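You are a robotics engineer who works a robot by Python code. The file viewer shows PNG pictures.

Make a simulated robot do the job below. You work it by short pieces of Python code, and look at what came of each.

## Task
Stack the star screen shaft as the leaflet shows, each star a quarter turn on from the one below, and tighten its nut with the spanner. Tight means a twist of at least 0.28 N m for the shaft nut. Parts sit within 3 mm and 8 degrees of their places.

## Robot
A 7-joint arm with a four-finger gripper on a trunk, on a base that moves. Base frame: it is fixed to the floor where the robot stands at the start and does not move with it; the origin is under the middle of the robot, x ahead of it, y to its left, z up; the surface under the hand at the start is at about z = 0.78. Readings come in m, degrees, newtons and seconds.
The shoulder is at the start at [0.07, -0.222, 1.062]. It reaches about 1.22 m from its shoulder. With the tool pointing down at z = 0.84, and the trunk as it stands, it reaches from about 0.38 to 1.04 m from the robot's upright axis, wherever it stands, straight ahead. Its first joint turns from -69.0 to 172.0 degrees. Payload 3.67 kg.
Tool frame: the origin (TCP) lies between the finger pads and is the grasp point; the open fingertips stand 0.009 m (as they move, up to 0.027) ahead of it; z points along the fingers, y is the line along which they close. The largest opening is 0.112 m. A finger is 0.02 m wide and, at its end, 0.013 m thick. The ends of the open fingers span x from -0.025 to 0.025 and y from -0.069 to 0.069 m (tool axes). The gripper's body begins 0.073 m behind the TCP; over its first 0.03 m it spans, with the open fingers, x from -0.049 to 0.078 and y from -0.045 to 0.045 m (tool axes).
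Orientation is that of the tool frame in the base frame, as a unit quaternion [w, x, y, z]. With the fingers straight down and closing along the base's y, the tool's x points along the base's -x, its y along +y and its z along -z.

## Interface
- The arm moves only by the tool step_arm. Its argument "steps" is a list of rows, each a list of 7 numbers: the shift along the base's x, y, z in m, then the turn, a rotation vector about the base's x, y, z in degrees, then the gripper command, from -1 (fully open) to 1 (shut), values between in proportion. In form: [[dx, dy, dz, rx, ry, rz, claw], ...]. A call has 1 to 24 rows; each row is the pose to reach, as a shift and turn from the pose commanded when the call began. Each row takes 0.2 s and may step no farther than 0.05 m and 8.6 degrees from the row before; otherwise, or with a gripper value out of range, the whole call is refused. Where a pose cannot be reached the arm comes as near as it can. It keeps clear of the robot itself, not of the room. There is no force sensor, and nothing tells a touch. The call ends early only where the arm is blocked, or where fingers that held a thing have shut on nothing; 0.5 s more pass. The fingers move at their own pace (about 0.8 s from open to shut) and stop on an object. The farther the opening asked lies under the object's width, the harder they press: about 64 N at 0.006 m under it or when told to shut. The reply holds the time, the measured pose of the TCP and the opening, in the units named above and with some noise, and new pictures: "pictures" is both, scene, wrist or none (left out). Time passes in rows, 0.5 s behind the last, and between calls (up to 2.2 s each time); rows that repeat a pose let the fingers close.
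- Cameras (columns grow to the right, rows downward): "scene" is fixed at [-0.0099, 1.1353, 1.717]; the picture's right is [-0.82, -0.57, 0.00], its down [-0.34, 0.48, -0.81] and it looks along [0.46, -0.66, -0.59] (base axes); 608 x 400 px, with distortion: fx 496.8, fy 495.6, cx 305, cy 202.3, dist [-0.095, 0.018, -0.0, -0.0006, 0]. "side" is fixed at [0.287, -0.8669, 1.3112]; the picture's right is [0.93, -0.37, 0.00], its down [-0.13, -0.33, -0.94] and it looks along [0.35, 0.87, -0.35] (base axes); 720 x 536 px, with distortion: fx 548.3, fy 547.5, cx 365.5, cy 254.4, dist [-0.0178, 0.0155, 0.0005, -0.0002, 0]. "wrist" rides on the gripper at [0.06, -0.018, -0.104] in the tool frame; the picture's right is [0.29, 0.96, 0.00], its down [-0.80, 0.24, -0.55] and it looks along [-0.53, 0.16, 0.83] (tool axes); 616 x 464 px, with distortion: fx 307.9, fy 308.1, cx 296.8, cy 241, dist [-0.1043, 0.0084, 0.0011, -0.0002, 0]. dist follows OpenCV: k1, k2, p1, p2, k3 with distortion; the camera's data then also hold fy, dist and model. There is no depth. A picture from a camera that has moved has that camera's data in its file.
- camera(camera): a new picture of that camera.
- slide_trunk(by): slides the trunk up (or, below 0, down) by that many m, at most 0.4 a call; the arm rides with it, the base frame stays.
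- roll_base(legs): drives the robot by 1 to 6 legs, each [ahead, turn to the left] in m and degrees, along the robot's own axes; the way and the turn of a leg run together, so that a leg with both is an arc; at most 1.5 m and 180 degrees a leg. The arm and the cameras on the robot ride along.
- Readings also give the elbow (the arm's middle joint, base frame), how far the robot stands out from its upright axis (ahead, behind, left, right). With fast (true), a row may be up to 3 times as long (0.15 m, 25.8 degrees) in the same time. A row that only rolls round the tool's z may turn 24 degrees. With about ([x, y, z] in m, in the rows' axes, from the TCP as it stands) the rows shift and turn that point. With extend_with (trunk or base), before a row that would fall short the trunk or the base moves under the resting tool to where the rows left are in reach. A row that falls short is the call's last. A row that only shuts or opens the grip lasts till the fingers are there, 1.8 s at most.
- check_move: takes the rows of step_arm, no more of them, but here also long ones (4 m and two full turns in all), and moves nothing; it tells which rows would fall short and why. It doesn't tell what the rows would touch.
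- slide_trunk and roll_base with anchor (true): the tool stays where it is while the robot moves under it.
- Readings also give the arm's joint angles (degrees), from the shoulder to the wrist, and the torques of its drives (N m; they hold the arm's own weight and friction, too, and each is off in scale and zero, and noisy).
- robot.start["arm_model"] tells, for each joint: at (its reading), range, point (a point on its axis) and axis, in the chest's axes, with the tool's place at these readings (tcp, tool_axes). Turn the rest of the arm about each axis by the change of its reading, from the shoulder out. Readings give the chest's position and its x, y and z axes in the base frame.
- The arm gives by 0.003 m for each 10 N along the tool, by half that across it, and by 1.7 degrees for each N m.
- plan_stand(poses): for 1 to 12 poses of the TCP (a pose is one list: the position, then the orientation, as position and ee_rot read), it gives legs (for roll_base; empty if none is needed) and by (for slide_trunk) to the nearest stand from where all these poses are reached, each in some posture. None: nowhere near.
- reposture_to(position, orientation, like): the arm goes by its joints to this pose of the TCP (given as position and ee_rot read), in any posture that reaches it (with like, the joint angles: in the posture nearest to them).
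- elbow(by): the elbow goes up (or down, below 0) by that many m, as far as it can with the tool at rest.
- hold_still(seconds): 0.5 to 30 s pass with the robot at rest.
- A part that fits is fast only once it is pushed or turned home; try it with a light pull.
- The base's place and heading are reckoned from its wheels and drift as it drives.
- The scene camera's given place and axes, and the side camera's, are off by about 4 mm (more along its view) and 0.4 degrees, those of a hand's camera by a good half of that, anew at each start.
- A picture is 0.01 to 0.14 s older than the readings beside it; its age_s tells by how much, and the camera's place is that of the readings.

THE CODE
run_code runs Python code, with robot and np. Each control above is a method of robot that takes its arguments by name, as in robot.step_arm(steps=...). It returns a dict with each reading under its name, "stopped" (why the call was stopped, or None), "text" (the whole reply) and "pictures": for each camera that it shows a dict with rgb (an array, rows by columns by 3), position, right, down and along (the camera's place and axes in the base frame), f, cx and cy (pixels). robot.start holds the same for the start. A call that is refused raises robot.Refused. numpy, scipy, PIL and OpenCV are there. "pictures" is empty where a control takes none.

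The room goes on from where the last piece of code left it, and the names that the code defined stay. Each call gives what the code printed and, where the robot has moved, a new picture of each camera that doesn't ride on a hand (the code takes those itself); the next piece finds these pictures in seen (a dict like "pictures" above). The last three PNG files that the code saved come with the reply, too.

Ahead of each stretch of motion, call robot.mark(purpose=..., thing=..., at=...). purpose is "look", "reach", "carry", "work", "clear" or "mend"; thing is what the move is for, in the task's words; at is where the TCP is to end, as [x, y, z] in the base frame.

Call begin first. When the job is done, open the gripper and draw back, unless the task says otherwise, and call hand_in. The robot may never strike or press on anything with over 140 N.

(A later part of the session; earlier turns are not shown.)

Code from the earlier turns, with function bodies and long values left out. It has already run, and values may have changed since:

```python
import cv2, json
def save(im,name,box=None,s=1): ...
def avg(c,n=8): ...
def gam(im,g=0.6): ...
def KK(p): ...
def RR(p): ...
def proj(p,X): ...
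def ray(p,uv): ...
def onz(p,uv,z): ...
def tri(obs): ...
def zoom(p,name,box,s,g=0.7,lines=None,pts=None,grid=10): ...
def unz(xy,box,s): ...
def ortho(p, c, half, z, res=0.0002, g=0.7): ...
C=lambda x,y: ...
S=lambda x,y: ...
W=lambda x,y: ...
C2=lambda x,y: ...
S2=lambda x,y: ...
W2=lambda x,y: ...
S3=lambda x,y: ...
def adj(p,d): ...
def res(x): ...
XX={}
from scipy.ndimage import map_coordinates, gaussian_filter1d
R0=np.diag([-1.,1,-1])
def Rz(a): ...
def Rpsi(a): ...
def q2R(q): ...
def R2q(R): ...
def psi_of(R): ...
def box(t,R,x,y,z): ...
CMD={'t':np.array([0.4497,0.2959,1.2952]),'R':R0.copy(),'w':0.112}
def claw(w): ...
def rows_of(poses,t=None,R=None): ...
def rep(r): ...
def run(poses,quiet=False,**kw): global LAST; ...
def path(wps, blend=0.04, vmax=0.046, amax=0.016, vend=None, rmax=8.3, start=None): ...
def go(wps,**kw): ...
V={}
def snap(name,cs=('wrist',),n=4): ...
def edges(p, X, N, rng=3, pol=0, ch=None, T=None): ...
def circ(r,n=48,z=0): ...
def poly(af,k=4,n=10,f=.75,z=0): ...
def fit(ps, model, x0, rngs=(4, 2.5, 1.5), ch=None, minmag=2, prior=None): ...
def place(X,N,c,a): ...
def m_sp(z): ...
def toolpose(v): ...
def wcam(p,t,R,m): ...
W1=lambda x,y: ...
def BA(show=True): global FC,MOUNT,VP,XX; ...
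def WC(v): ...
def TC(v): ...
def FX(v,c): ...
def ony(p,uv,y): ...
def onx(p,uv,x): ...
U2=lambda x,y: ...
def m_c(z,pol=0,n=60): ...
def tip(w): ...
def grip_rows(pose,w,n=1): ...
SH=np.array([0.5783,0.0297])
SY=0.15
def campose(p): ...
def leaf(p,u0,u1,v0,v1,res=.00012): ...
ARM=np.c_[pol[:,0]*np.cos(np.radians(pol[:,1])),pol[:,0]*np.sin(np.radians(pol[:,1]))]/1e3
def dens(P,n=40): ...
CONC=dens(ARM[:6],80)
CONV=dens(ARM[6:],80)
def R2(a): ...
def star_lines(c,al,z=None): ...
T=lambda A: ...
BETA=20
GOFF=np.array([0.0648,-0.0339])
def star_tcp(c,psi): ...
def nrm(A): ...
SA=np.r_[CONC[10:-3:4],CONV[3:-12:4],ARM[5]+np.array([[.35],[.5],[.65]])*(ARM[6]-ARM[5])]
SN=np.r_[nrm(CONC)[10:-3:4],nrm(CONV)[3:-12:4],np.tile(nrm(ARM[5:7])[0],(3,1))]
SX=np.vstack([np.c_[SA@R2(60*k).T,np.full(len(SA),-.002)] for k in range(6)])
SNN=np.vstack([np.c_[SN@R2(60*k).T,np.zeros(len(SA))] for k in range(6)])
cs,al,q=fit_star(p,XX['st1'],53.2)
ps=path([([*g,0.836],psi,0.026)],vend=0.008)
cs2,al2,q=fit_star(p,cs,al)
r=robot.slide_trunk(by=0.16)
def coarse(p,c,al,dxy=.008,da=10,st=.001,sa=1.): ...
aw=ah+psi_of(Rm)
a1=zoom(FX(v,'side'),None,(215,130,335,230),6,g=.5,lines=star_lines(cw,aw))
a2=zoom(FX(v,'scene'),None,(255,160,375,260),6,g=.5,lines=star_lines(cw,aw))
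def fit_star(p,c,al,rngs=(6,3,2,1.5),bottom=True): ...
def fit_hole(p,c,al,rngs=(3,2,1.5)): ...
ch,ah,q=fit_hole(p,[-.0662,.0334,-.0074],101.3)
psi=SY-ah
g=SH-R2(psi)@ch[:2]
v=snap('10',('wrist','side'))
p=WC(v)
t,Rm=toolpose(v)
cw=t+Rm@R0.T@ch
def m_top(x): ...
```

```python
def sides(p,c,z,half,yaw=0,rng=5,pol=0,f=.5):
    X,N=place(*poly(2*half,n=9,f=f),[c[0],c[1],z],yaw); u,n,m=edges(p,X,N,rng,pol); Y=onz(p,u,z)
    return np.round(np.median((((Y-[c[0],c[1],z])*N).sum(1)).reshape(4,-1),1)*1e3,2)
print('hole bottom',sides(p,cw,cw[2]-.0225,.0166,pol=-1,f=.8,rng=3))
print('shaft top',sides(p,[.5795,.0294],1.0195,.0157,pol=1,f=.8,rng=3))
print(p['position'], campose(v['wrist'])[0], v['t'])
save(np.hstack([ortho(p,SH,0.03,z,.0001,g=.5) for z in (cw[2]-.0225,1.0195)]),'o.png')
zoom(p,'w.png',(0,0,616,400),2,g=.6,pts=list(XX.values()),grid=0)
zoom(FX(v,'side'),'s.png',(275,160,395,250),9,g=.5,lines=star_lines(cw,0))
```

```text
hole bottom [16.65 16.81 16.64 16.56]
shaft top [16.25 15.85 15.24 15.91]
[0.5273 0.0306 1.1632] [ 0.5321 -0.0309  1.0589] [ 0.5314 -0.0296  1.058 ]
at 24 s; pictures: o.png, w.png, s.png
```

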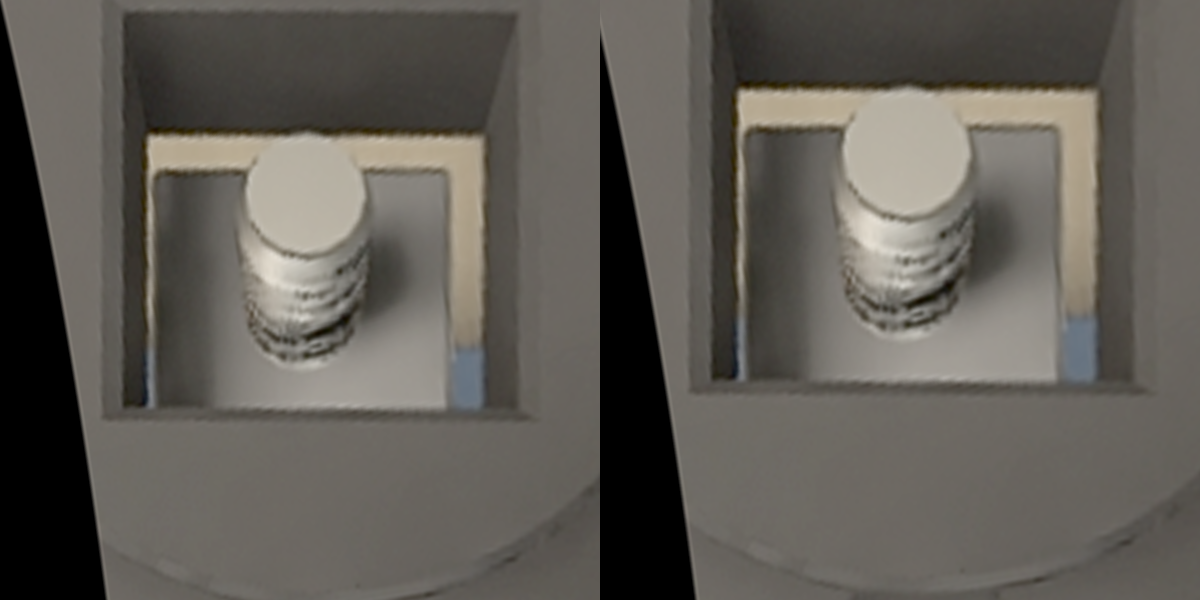

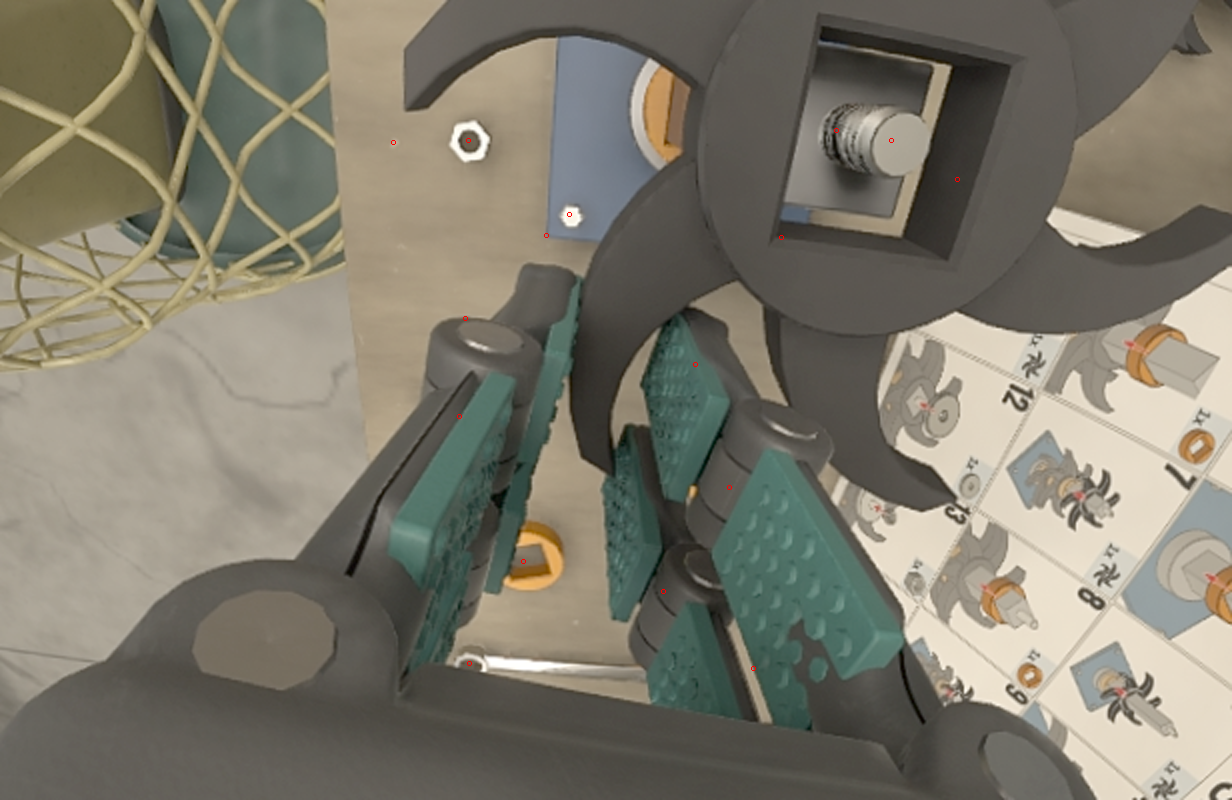

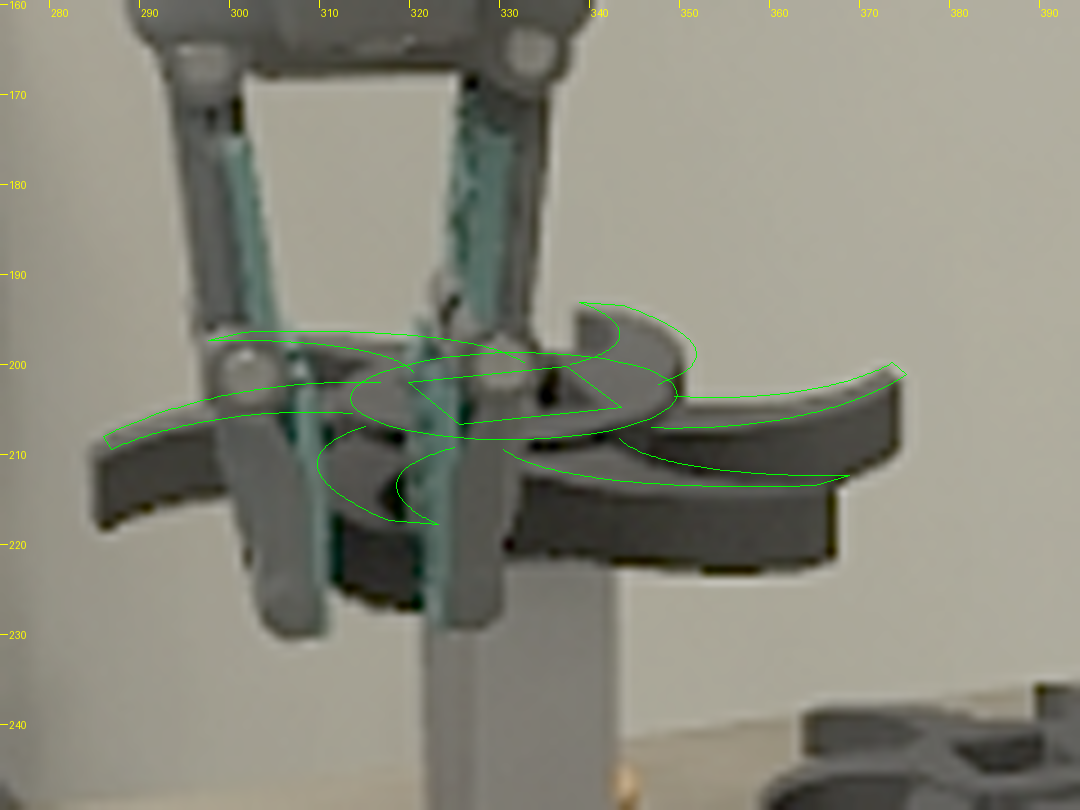

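```python
c=CMD['t'][:2]+[0.0020,0.0013]; z0=CMD['t'][2]; Rr=Rz(0.15)@CMD['R']
run([(np.array([*c,z0-d]),Rr,0.) for d in (.002,.006,.012,.019,.028,.040,.054,.068,.078,.082)])
v=snap('11',('wrist','side','scene')); p=WC(v); t,Rm=toolpose(v); print(t-CMD['t'])
print(fit_star(TC(v),ch,ah,rngs=(3,2)))
zoom(p,'w.png',(0,0,616,400),2,g=.6,lines=star_lines(t+Rm@R0.T@ch,0),grid=0)
L=box(t,Rm,(-.033,.033),(-.035,.035),(-.075,-.13))
a1=zoom(FX(v,'side'),None,(265,130,385,290),6,g=.5,lines=L); a2=zoom(FX(v,'scene'),None,(320,70,410,190),8,g=.5,lines=L)
save(np.hstack([a1,a2]),'s.png')
```

```text
t=26.2 pos [0.5335, -0.028, 0.9775] err mm [-0.7 -0.8  1.1] psi -101.28 rerr [ 0.34  0.13 -0.04] w 0.0192 stop None
   q [116.3, 30.5, 58.7, 128.2, 98.5, 62.9, 10.7] tau [55.42, 1.05, 17.01, -2.96, -0.26, -0.13, 0.17] chest [-0.0004, 0.0001, 1.2228] elbow [0.4934, -0.4574, 1.4099]
[-0.0007 -0.0017  0.0014]
(array([-0.065 ,  0.034 , -0.0074]), np.float64(100.7835860727667), (48, 0.67))
at 26 s; pictures: scene, side, w.png, s.png
```

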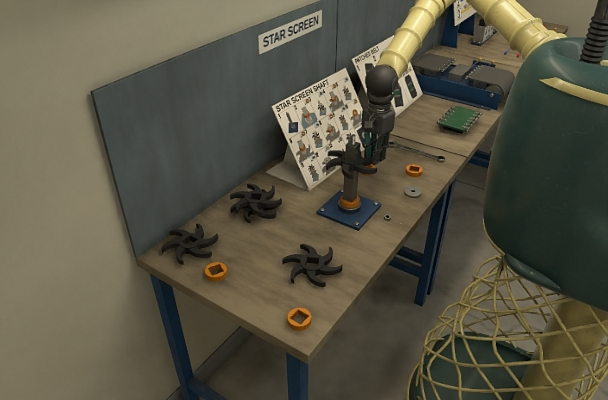

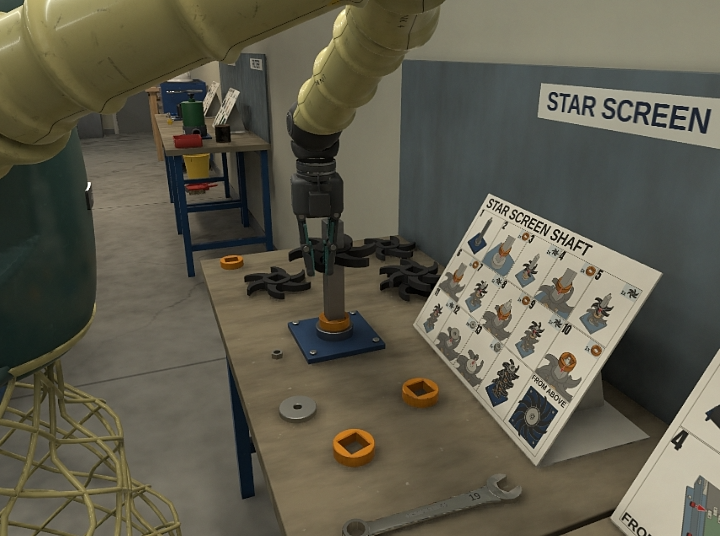

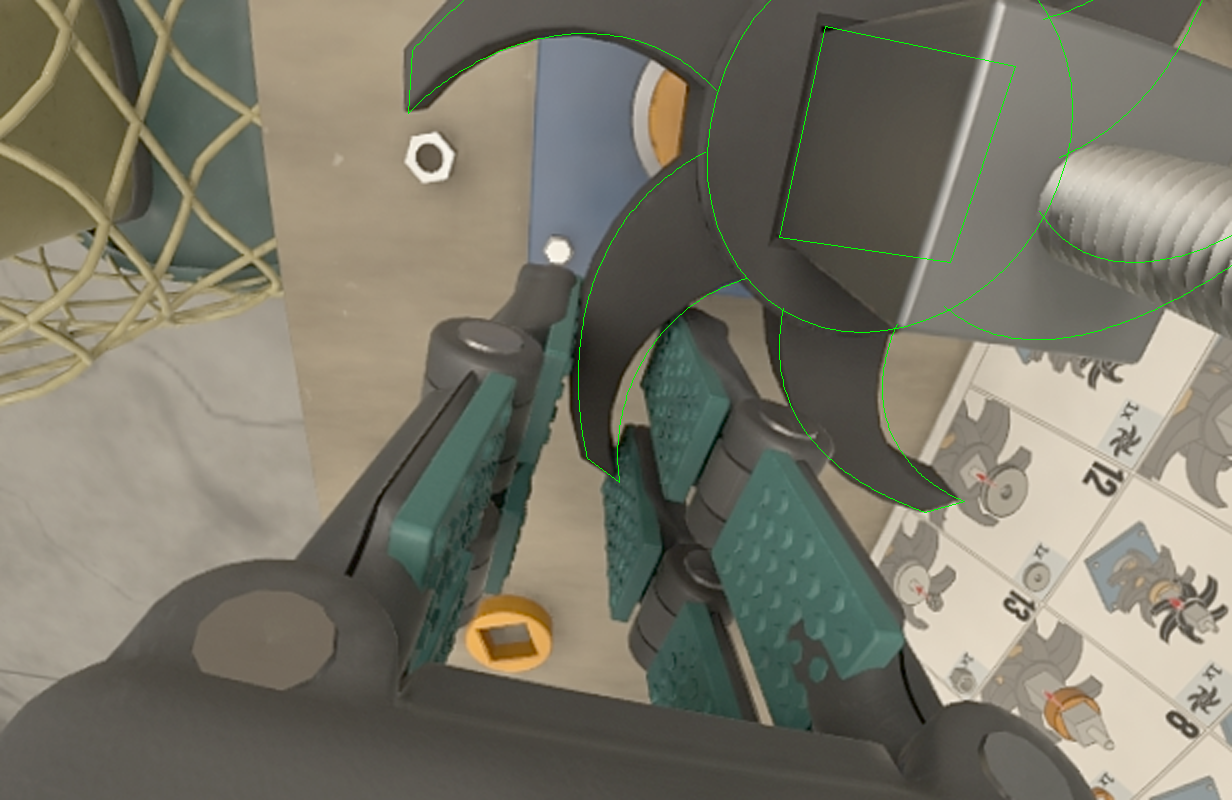

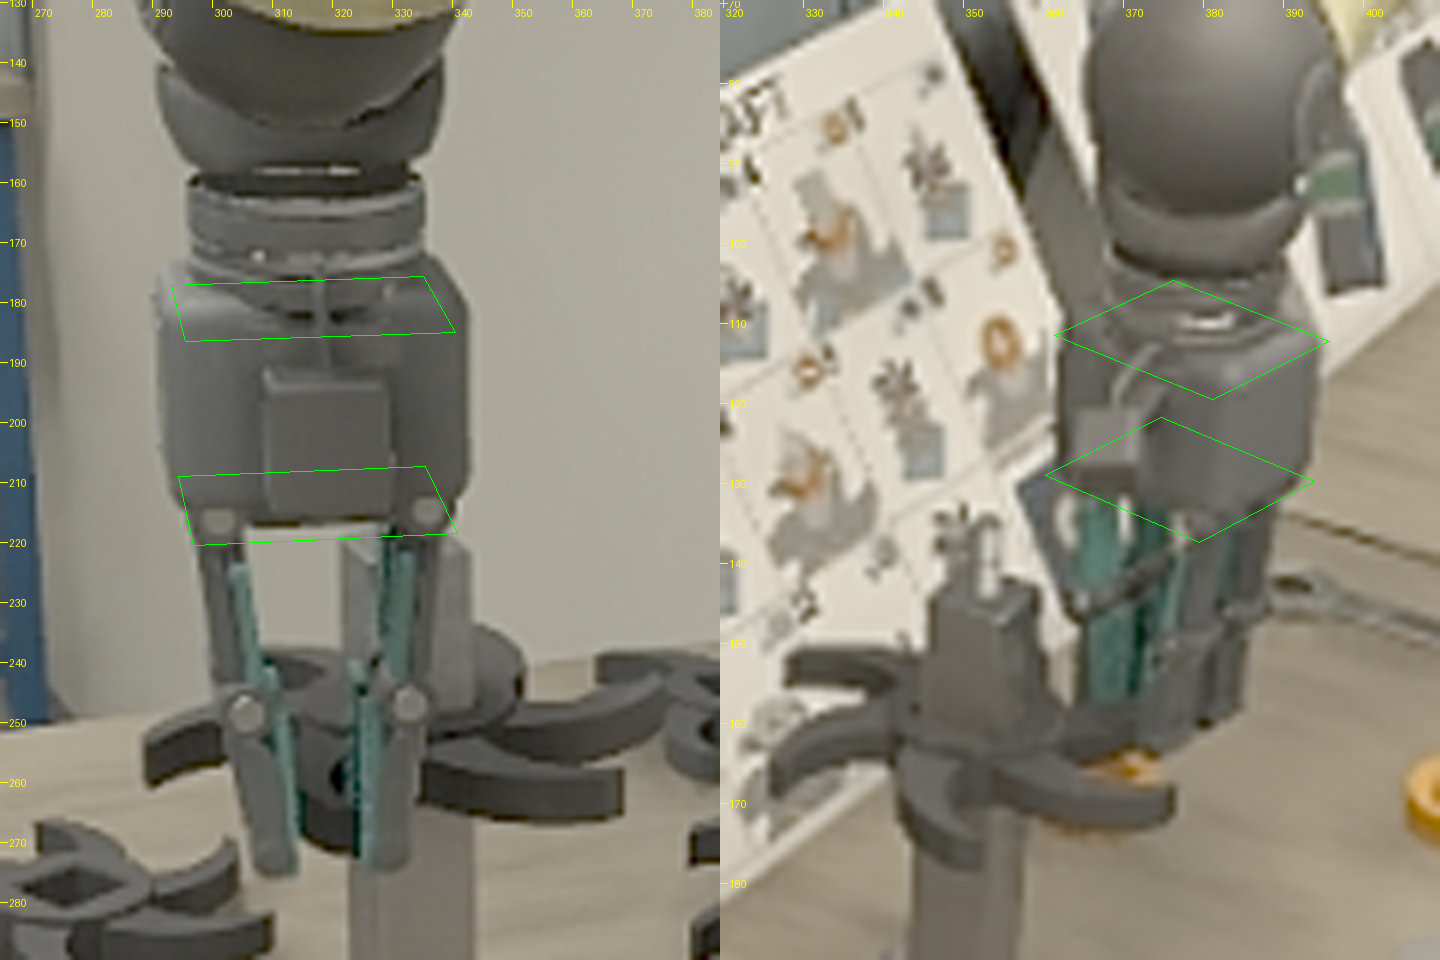

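```python
p=FX(V['9'],'side')
def m_ring(r,pol=0):
    X,N=circ(r,72); m=(N@(p['position']-[*SH,0.9]))>0.3
    return lambda x:(X[m]+[*SH,x[0]],N[m],pol)
print('spacer top',fit(p,m_ring(.029,-1),[.828],ch=[1,0,0],rngs=(3,2)))
zoom(p,'s.png',(300,295,370,350),10,lines=[circ(.029)[0]+[*SH,z] for z in (.8105,.8285)])
robot.mark(purpose='carry',thing='first star',at=[*c,0.862])
go([([*c,0.862],None,None)],vmax=.025,amax=.01,vend=.006)
v=snap('12',('wrist','side','scene')); t,Rm=toolpose(v)
zoom(WC(v),'w.png',(0,0,616,400),2,g=.6,lines=star_lines(t+Rm@R0.T@ch,0),grid=0)
a1=zoom(FX(v,'side'),None,(275,195,395,355),6,g=.5); a2=zoom(FX(v,'scene'),None,(315,110,405,230),8,g=.5)
save(np.hstack([a1,a2]),'s2.png')
```

```text
spacer top (array([0.8277]), (28, 0.19))
8 rows
t=28.2 pos [0.5329, -0.0276, 0.8613] err mm [-1.3 -0.4 -0.7] psi -101.61 rerr [ 0.    0.   -0.36] w 0.0192 stop None
   q [107.2, 27.1, 52.9, 126.0, 85.7, 57.8, 16.7] tau [57.52, 0.88, 18.69, 0.51, 0.21, -0.37, -0.21] chest [-0.0002, -0.0001, 1.2225] elbow [0.5317, -0.4314, 1.3424]
at 28 s; pictures: scene, side, s.png, w.png, s2.png
```

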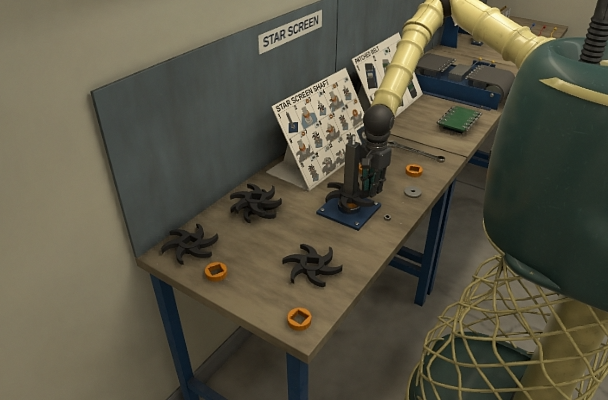

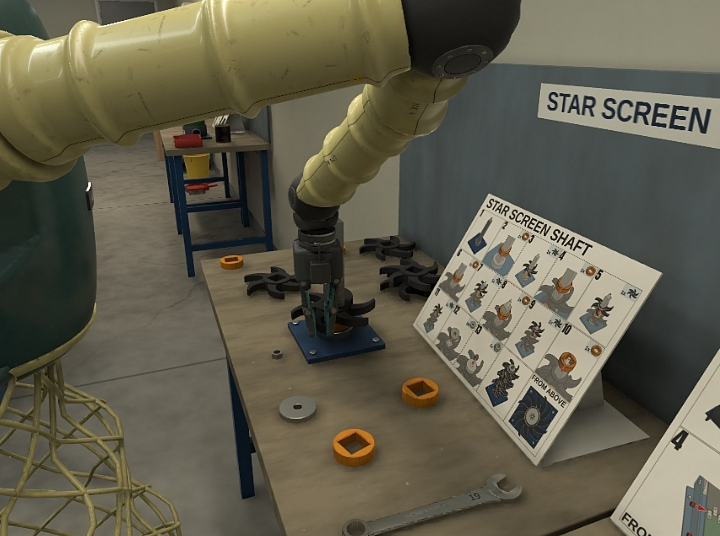

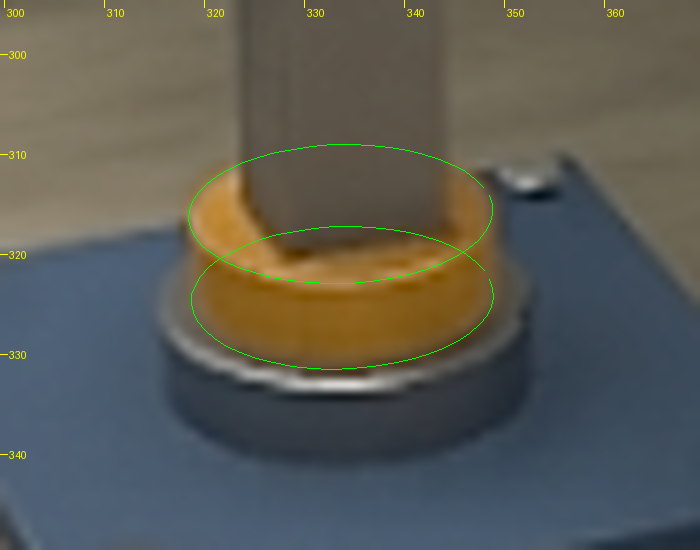

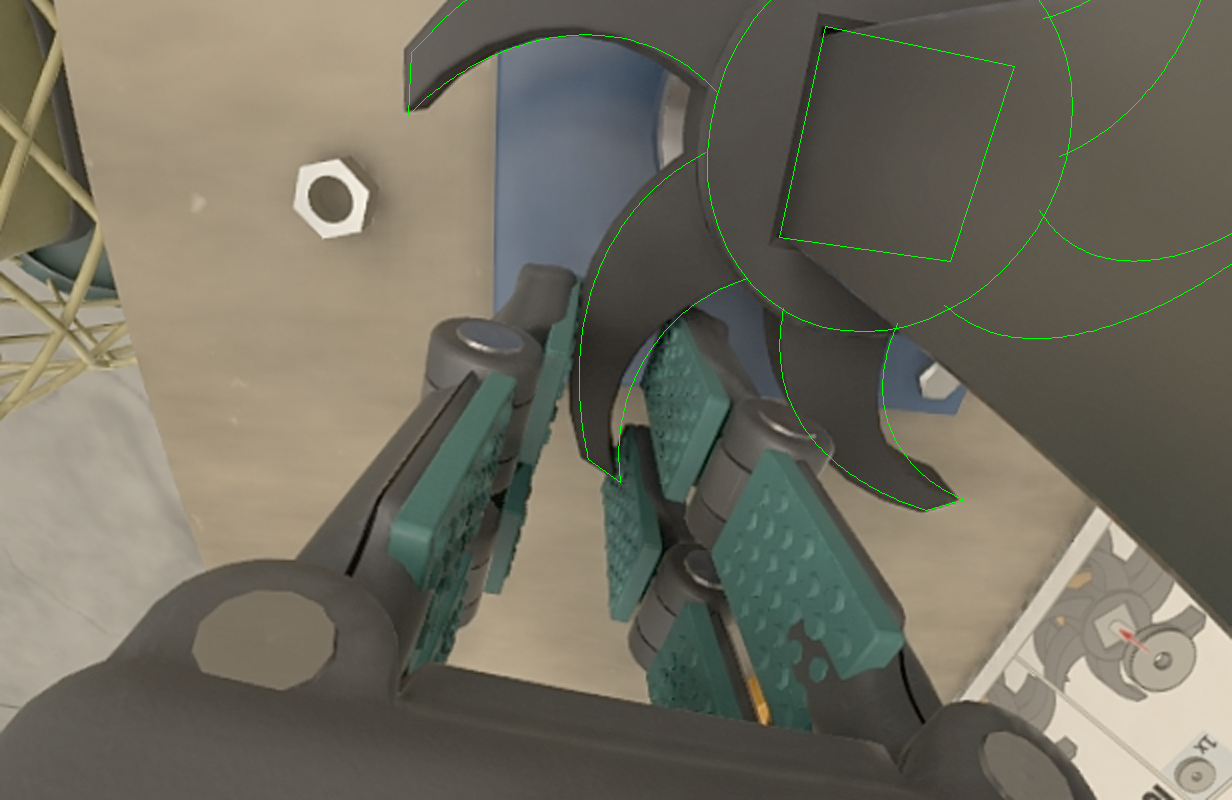

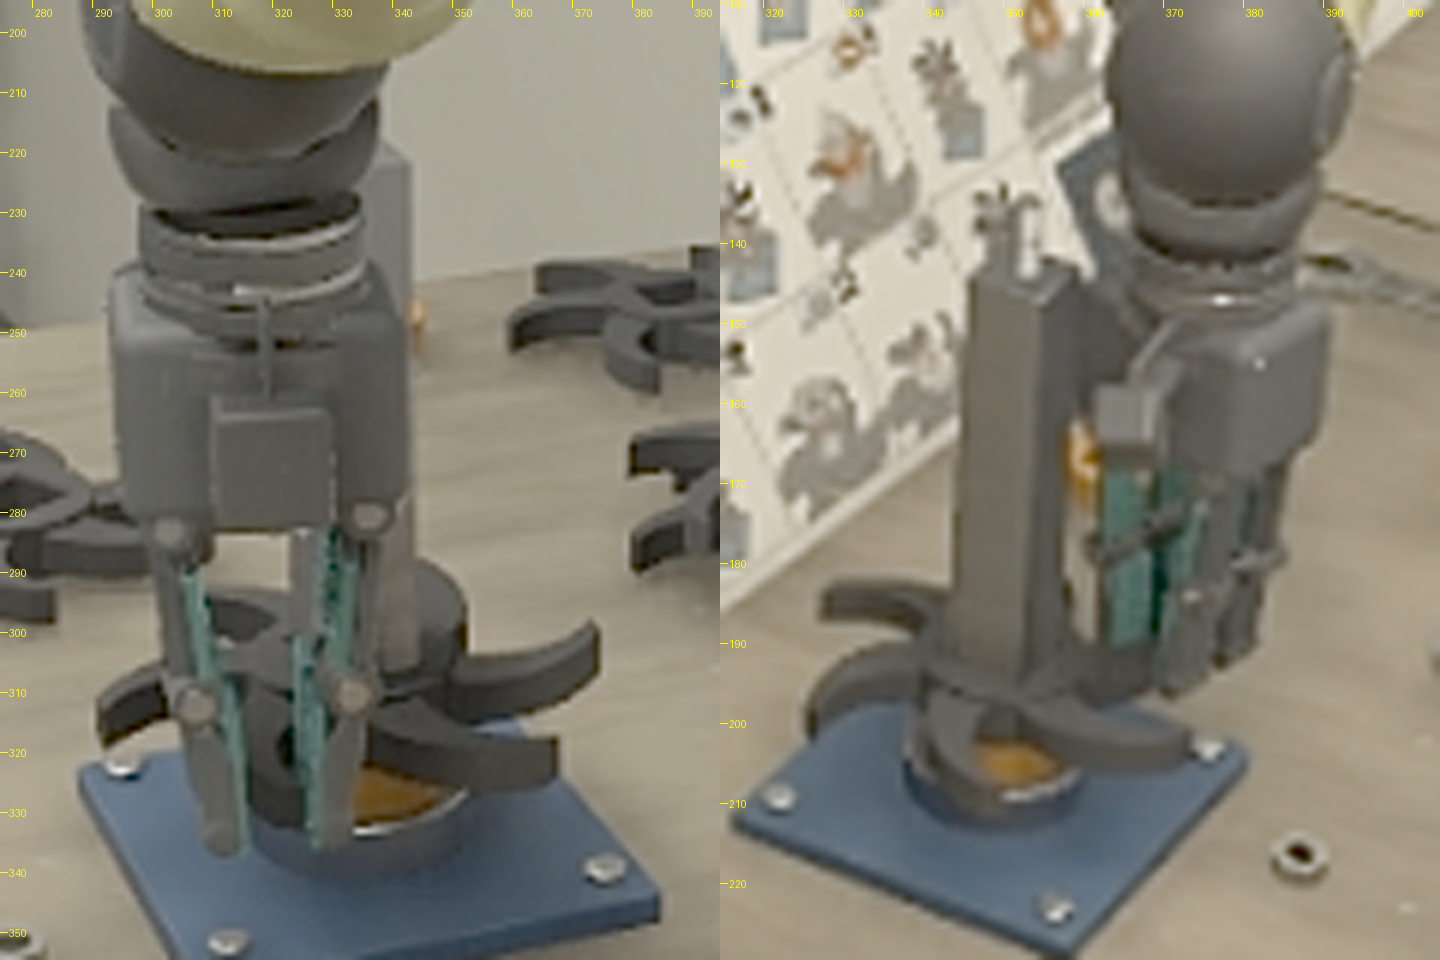

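```python
def edges(p,X,N,rng=3,pol=0,ch=None,T=None):
    im=p['rgb'].astype(float)
    ims=[im.mean(2)] if ch is None else ([im[...,k] for k in range(3)] if isinstance(ch,str) else [im@np.array(ch,float)])
    if T is None: T=np.cross([0,0,1.],N)
    u=proj(p,X); t=proj(p,X+1e-4*T)-u; t/=np.linalg.norm(t,axis=1)[:,None]
    n=np.c_[t[:,1],-t[:,0]]; n*=np.sign(((proj(p,X+1e-4*N)-u)*n).sum(1))[:,None]
    s=np.arange(-rng-1,rng+1.01,0.1)
    q=np.array([u[:,None]+s[None,:,None]*n[:,None]+o*t[:,None] for o in(-.7,0,.7)])
    g=[gaussian_filter1d(map_coordinates(i,[q[...,1],q[...,0]],order=3,mode='nearest').mean(0),4,axis=1,order=1)*10 for i in ims]
    g=g[0] if len(g)==1 else np.sqrt(np.mean(np.square(g),0))
    pol=np.broadcast_to(pol,len(X))[:,None]; g=np.where(pol==0,np.abs(g),g*pol)
    g[:,np.abs(s)>rng+.01]=-1e9; k=g.argmax(1); mag=g.max(1)
    ok=(np.abs(s[k])<rng-.05)&(u[:,0]>2)&(u[:,1]>2)&(u[:,0]<im.shape[1]-3)&(u[:,1]<im.shape[0]-3)
    return u+s[k][:,None]*n,n,mag*ok
def fit_hole(p,c,al,rngs=(3,2,1.5)):
    def mod(x): return (*place(*poly(x[3],n=16,f=.8,z=-.0015),[x[0],x[1],c[2]],x[2]),0)
    x,q=fit(p,mod,[c[0],c[1],al,.0333],rngs=rngs,minmag=1,prior=[1,1,100,.0002],ch='mag'); return np.array([x[0],x[1],c[2]]),float(x[2]),(round(float(x[3]),5),q)
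def sq_lines(c,al,h=.01665,dz=-.0015): return [np.array([[1,1,0],[1,-1,0],[-1,-1,0],[-1,1,0],[1,1,0]])*h@Rz(al).T+np.array(c)+[0,0,dz]]
def spacer_in_hand(name):
    v=snap(name); t,Rm=toolpose(v); p=TC(v)
    x,q=fit(p,m_sp(.7984-t[2]),[0,0,0,.033,.029],ch=[1,0,0],rngs=(8,4,2))
    ch,ah,q=fit_hole(p,[x[0],x[1],.7984-t[2]],x[2]); print('in hand',x,ch,ah,q)
    zoom(p,'w0.png',(210,110,390,290),4,lines=sq_lines(ch,ah),grid=0); return ch,ah
def hover_check(name,ch,ah):
    v=snap(name,('wrist','side')); p=WC(v); t,Rm=toolpose(v); print('pose err',t-CMD['t'])
    cw,aw,q=fit_hole(p,t+Rm@R0.T@ch,ah+psi_of(Rm)); print('hole',t+Rm@R0.T@ch,cw,aw,q)
    best=None
    for dx in(-.002,0,.002):
        for dy in(-.002,0,.002):
            x,q=fit(p,m_c(1.0477),[SH[0]+dx,SH[1]+dy,.0052],prior=[1,1,.00005],rngs=(3,2,1.5))
            sc=np.minimum(edges(p,*m_c(1.0477)(x)[:2],1.)[2],15).mean()
            if best is None or sc>best[0]: best=(sc,x,q)
    x=best[1]; print('stud',best); d=x[:2]-cw[:2]; da=(SY-aw+45)%90-45; print('correction',d,da)
    zoom(p,'w.png',tuple(int(q) for q in np.r_[np.maximum(proj(p,cw)-80,0),proj(p,cw)+80]),5,g=.6,lines=sq_lines(cw,aw)+[m_c(1.0477)(x)[0]]+sq_lines([x[0],x[1],1.0195],SY,.0159,0),grid=0)
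    return d,da
b=XX['spB']; t=CMD['t']
robot.mark(purpose='clear',thing='first star',at=[t[0],t[1],0.91])
run([(t,CMD['R'],0.027)])
robot.mark(purpose='reach',thing='second spacer',at=[b[0],b[1],0.8095])
ps=path([([t[0],t[1],0.925],None,0.027),([t[0]+.005,-0.135,0.925],-95,0.06),([b[0]+.001,b[1],0.885],-83.2,0.074),([b[0]+.001,b[1],0.8095],None,0.072)],blend=[.022,.05,.03],vend=.008)
run(ps+grip_rows(ps[-1],0.053))
ch,ah=spacer_in_hand('13')
```

```text
t=28.9 pos [0.5334, -0.0258, 0.8621] err mm [-0.8  1.4  0.1] psi -101.45 rerr [ 0.   0.  -0.2] w 0.0274 stop None
   q [107.1, 27.0, 53.0, 125.8, 85.9, 57.8, 16.5] tau [59.26, 2.0, 17.03, 0.92, 0.01, 0.49, -0.11] chest [-0.0002, 0.0, 1.2225] elbow [0.5328, -0.4299, 1.3402]
t=32.2 pos [0.6438, -0.2038, 0.808] err mm [-2.1  0.8 -1.5] psi -83.35 rerr [-0.17  0.15 -0.15] w 0.0565 stop None
   q [105.7, 42.5, 46.0, 114.2, 87.4, 55.3, -28.7] tau [59.2, -2.25, 17.39, 0.77, 0.04, 0.43, 0.05] chest [-0.0002, 0.0001, 1.2226] elbow [0.4635, -0.5544, 1.3044]
in hand [0.0001 0.0004 0.5725 0.0331 0.0292] [-0.0002  0.0006 -0.0101] 0.6907926424460737 (0.03349, (51, 0.06))
at 32 s; pictures: scene, side, w0.png
```

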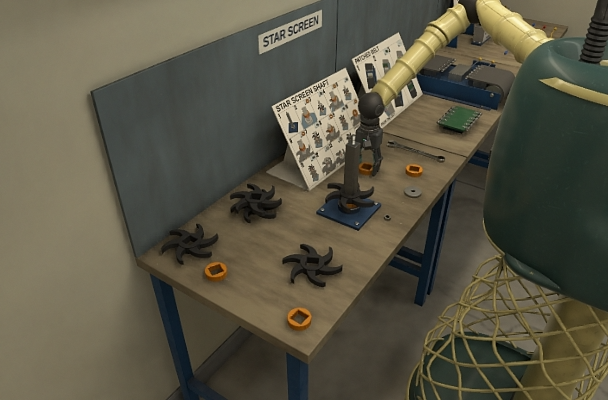

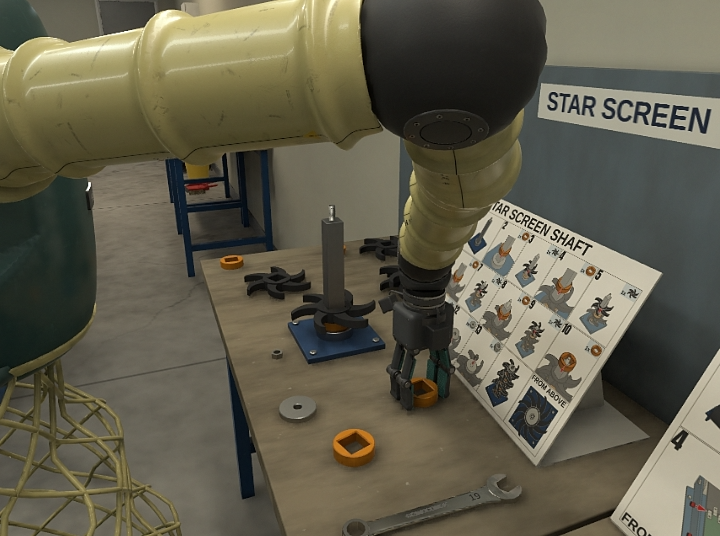

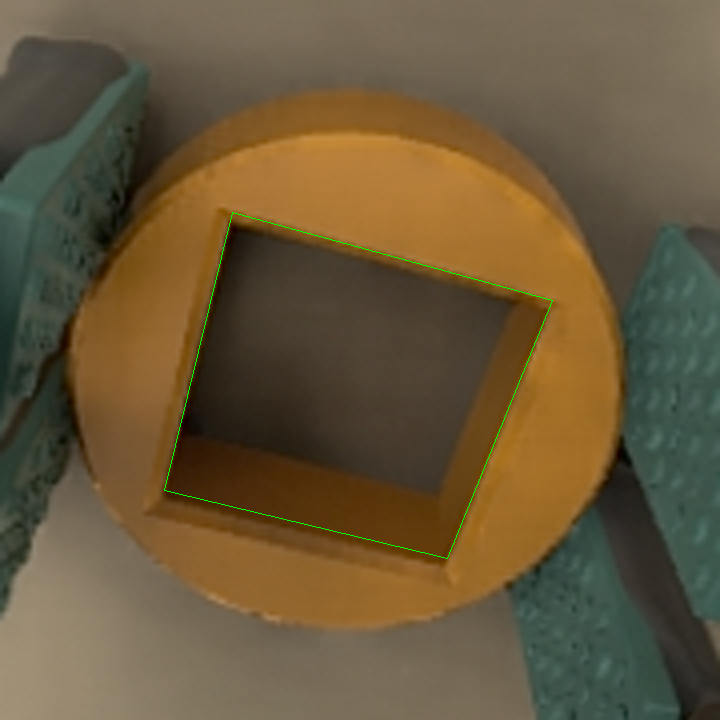

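```python
save(np.hstack([ortho(TC(V[n]),[0,0],.035,z,.0001) for n,z in(('13',-.0116),('3',-.0130))]),'o.png')
print(sides(TC(V['13']),[0,0],-.0116,.0166,pol=1))
v=snap('13',('wrist','side'))
zoom(FX(v,'side'),'s.png',(380,350,460,420),10,lines=[circ(.029)[0]+[b[0]-.002,b[1],z] for z in(.7984,.7804)])
```

```text
[17.58 17.39 16.93 16.14]
at 32 s; pictures: o.png, s.png
```

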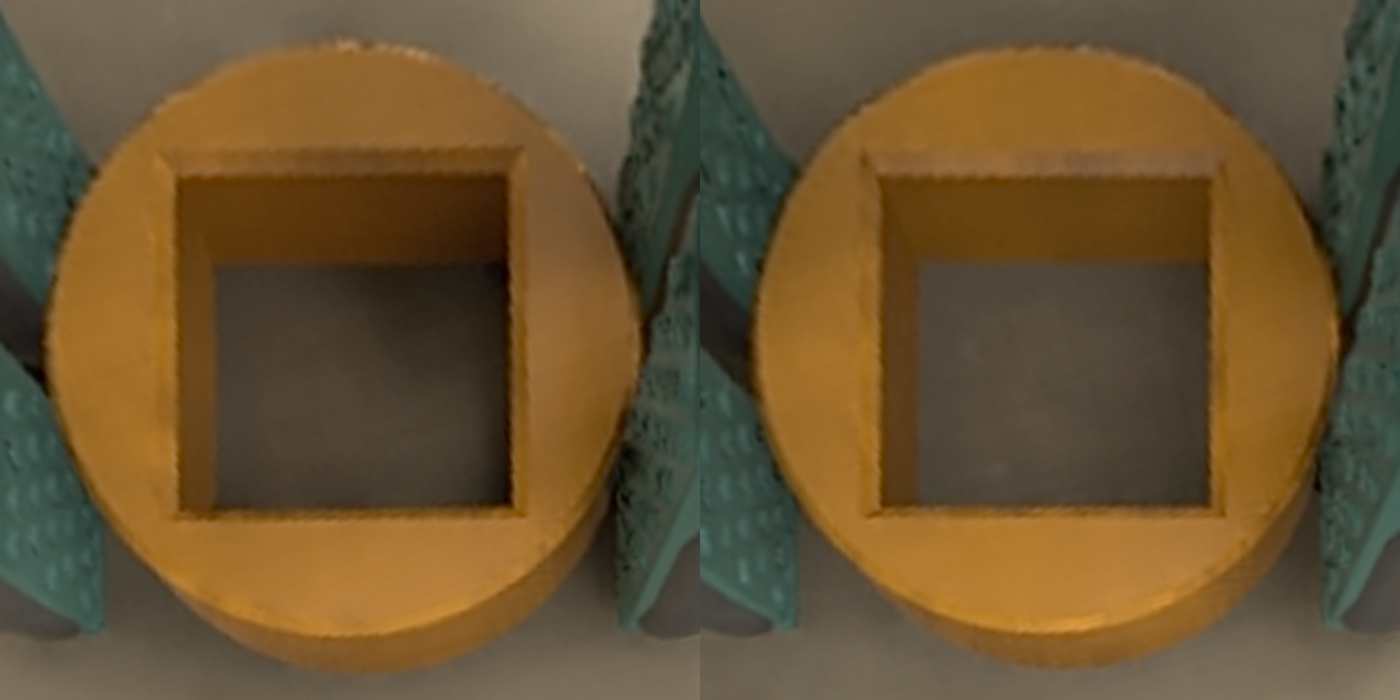

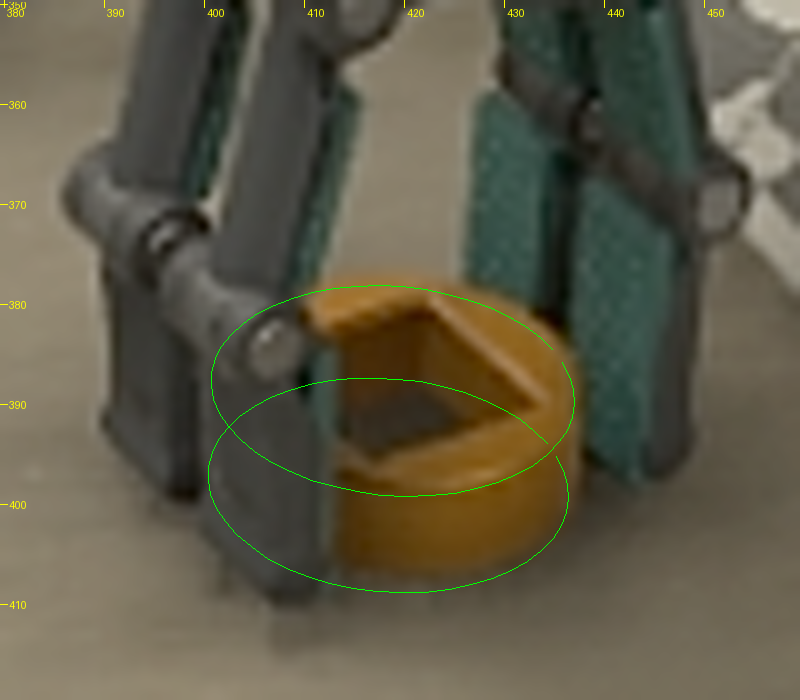

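```python
fit_hole1=fit_hole
def fit_hole(p,c,al,d=.002,da=1.5):
    im=cv2.GaussianBlur(p['rgb'].astype(float),(0,0),.5); g=np.arange(-d,d+1e-9,.00025); D=np.stack(np.meshgrid(g,g,[0.]),-1).reshape(-1,1,3); best=(-1,)
    for a in np.arange(al-da,al+da+.01,.75):
        X,N=place(*poly(.0333,n=12,f=.8,z=-.0015),np.array(c),a); uo=proj(p,X+N*.0004+D); ui=proj(p,X-N*.0004+D)
        s=np.sqrt(sum((map_coordinates(im[...,k],[uo[...,1],uo[...,0]],order=1,mode='nearest')-map_coordinates(im[...,k],[ui[...,1],ui[...,0]],order=1,mode='nearest'))**2 for k in range(3)))
        s=np.sqrt(s).sum(1); k=s.argmax()
        if s[k]>best[0]: best=(s[k],np.array(c)+D[k,0],a)
    return fit_hole1(p,best[1],best[2],rngs=(1.5,1.2))
def spacer_in_hand(name):
    v=snap(name); t,Rm=toolpose(v); p=TC(v)
    ch,ah,q=fit_hole(p,[.0005,.0005,.7984-t[2]],0,d=.004,da=4.5); print('in hand',ch,ah,q)
    zoom(p,'w0.png',(210,110,390,290),4,lines=sq_lines(ch,ah),grid=0); return ch,ah
ch,ah=spacer_in_hand('13')
BIAS=np.array([.0018,.0005])
psi=SY-90-ah; g=SH+BIAS-R2(psi)@ch[:2]; t=CMD['t']
robot.mark(purpose='carry',thing='second spacer',at=[*g,0.987])
go([([t[0],t[1],0.87],None,None),([0.605,-0.085,1.105],psi,None),([*g,1.105],psi,None),([*g,1.0477-ch[2]],None,None)],blend=[.025,.05,.02],vend=0.008)
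d,da=hover_check('14',ch,ah)
```

```text
in hand [ 0.0008  0.0007 -0.0101] 0.6375787016677738 (0.03351, (65, 0.1))
15 rows
t=35.7 pos [0.5784, 0.0315, 1.0591] err mm [-1.   0.5  1.3] psi -90.49 rerr [ 0.16 -0.    0.  ] w 0.0565 stop None
   q [122.3, 24.0, 62.1, 119.1, 111.1, 65.4, -6.4] tau [56.2, 3.36, 16.48, -4.56, -0.19, 0.41, -0.01] chest [-0.0001, 0.0001, 1.2228] elbow [0.4913, -0.4033, 1.467]
pose err [-0.0004  0.0001  0.0012]
hole [0.5797 0.0303 1.0489] [0.5798 0.0304 1.0489] -90.10717112058559 (0.03344, (67, 0.12))
stud (np.float64(14.96593431407379), array([0.5794, 0.0294, 0.005 ]), (51, 0.07))
correction [-0.0004 -0.001 ] 0.2571711205856104
at 36 s; pictures: scene, side, w0.png, w.png
```

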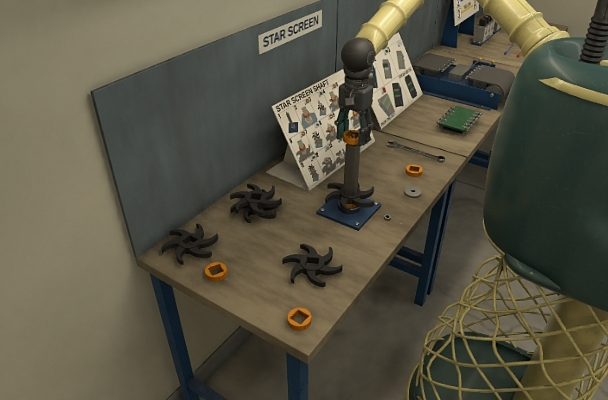

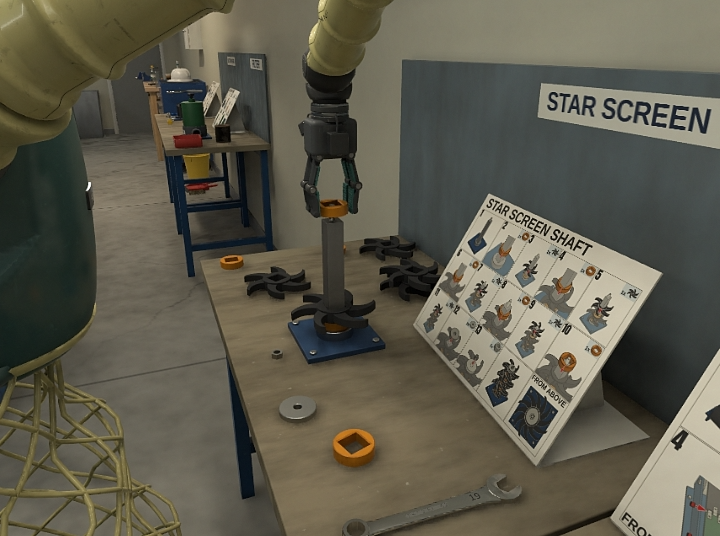

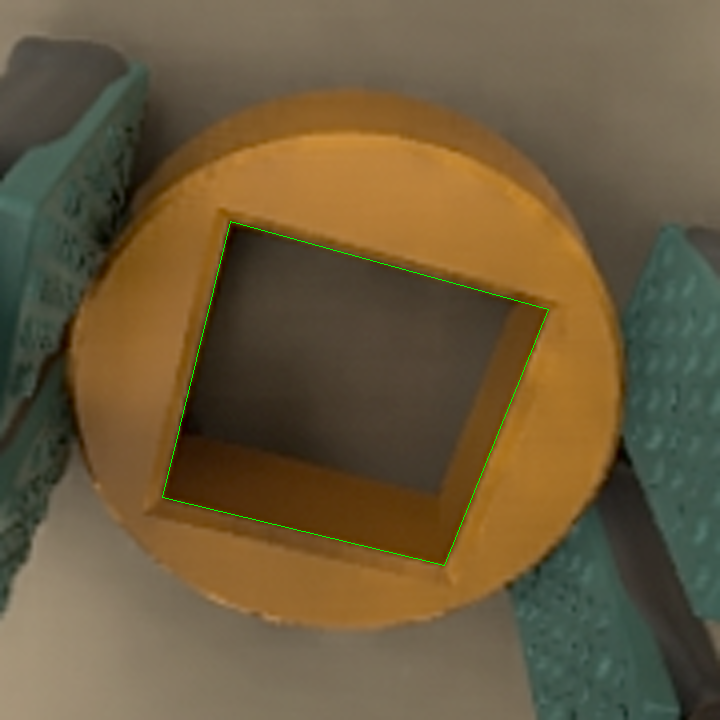

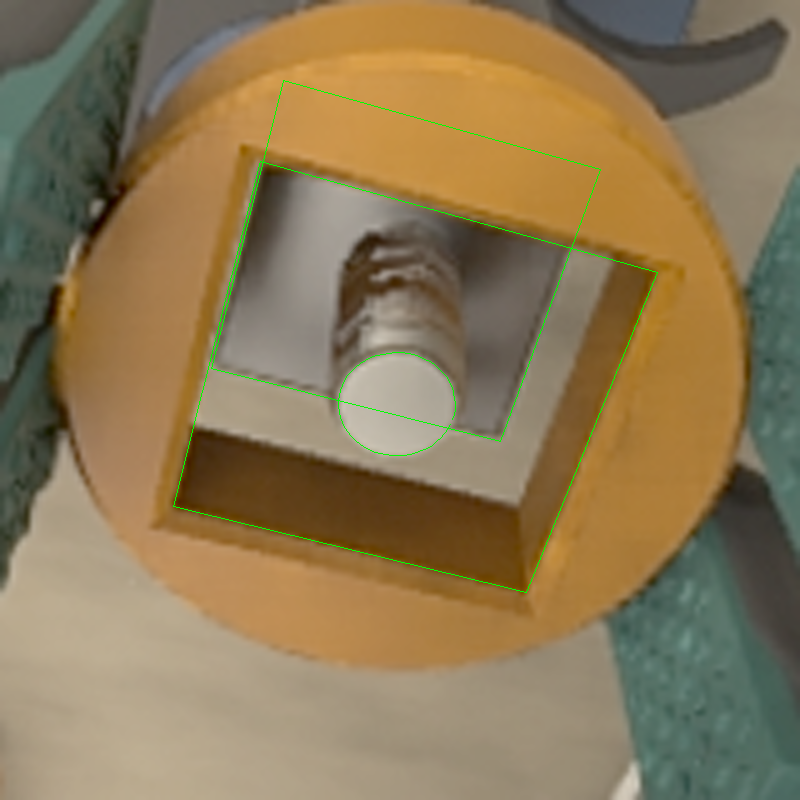

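```python
def insert(d,da,zend,wopen=None):
    c=CMD['t'][:2]+d; z0=CMD['t'][2]; Rr=Rz(da)@CMD['R']; D=z0-zend
    sg=np.linspace(0,D,1001); sm=(sg[1:]+sg[:-1])/2
    vv=np.minimum(np.minimum(.025,.003+.22*sm),np.sqrt(2*.007*(D-sm))); tt=np.r_[0,np.cumsum(np.diff(sg)/vv)]
    ds=np.interp(np.linspace(0,tt[-1],int(np.ceil(tt[-1]))+1)[1:],tt,sg)
    ps=[(np.array([*c,z0-q]),Rr,CMD['w']) for q in ds]
    return run(ps+(grip_rows(ps[-1],wopen) if wopen else []))
def loc_star(v,c,al,da=30):
    c1,a1=coarse(FX(v,'scene'),c,al,dxy=.012,da=da,sa=2); c1,a1,q=fit_star(FX(v,'scene'),c1,a1,rngs=(1.5,1.2)); print('scene',c1,a1,q)
    print('side',*fit_star(FX(v,'side'),c1,a1,rngs=(2,1.5))); return c1,a1
r=insert(d,da,0.987)
if abs(r['position'][2]-CMD['t'][2])<.003: run([(CMD['t'],CMD['R'],.072)])
v=snap('15',('wrist','side','scene'))
ST={}
ST['st2']=loc_star(v,[.53,.305,.8046],25); ST['st3']=loc_star(v,[*XX['st3'][:2],.8288],25,10); ST['st5']=loc_star(v,[*XX['st5'][:2],.8048],-2,10)
L=sum([star_lines(*ST[k]) for k in ST],[])+star_lines([*SH,.8522],SY)+[circ(.029)[0]+[*SH,.8702]]
zoom(FX(v,'scene'),'c.png',(150,160,390,300),6,g=.5,lines=L); zoom(FX(v,'side'),'s.png',(230,220,450,350),6,g=.5,lines=L)
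```

```text
t=38.0 pos [0.5778, 0.0294, 0.9865] err mm [-1.3 -0.6 -0.5] psi -90.49 rerr [ 0.16 -0.   -0.26] w 0.0565 stop None
   q [117.5, 22.4, 58.4, 119.6, 104.3, 61.0, -3.1] tau [60.68, 3.1, 18.09, -3.5, 0.06, 0.12, 0.06] chest [-0.0001, 0.0001, 1.2233] elbow [0.5134, -0.3913, 1.4321]
t=38.6 pos [0.5782, 0.0314, 0.986] err mm [-0.9  1.4 -1. ] psi -90.49 rerr [ 0.    0.   -0.26] w 0.0714 stop None
   q [117.5, 22.3, 58.5, 119.6, 104.2, 61.0, -3.1] tau [58.46, 2.96, 16.97, -3.65, 0.11, 0.3, 0.02] chest [-0.0002, 0.0004, 1.2233] elbow [0.5178, -0.3926, 1.4325]
scene [0.5313 0.3101 0.8046] 25.81418832903095 (195, 0.2)
side [0.5311 0.3117 0.8046] 25.93169533890856 (155, 0.34)
scene [0.8275 0.1861 0.8288] 24.098763486003783 (140, 0.29)
side [0.8257 0.1859 0.8288] 25.902197906276328 (99, 0.27)
scene [0.8689 0.4326 0.8048] -0.8390903158891465 (169, 0.22)
side [0.8691 0.4359 0.8048] -0.286021914136247 (138, 0.22)
at 39 s; pictures: scene, side, c.png, s.png
```

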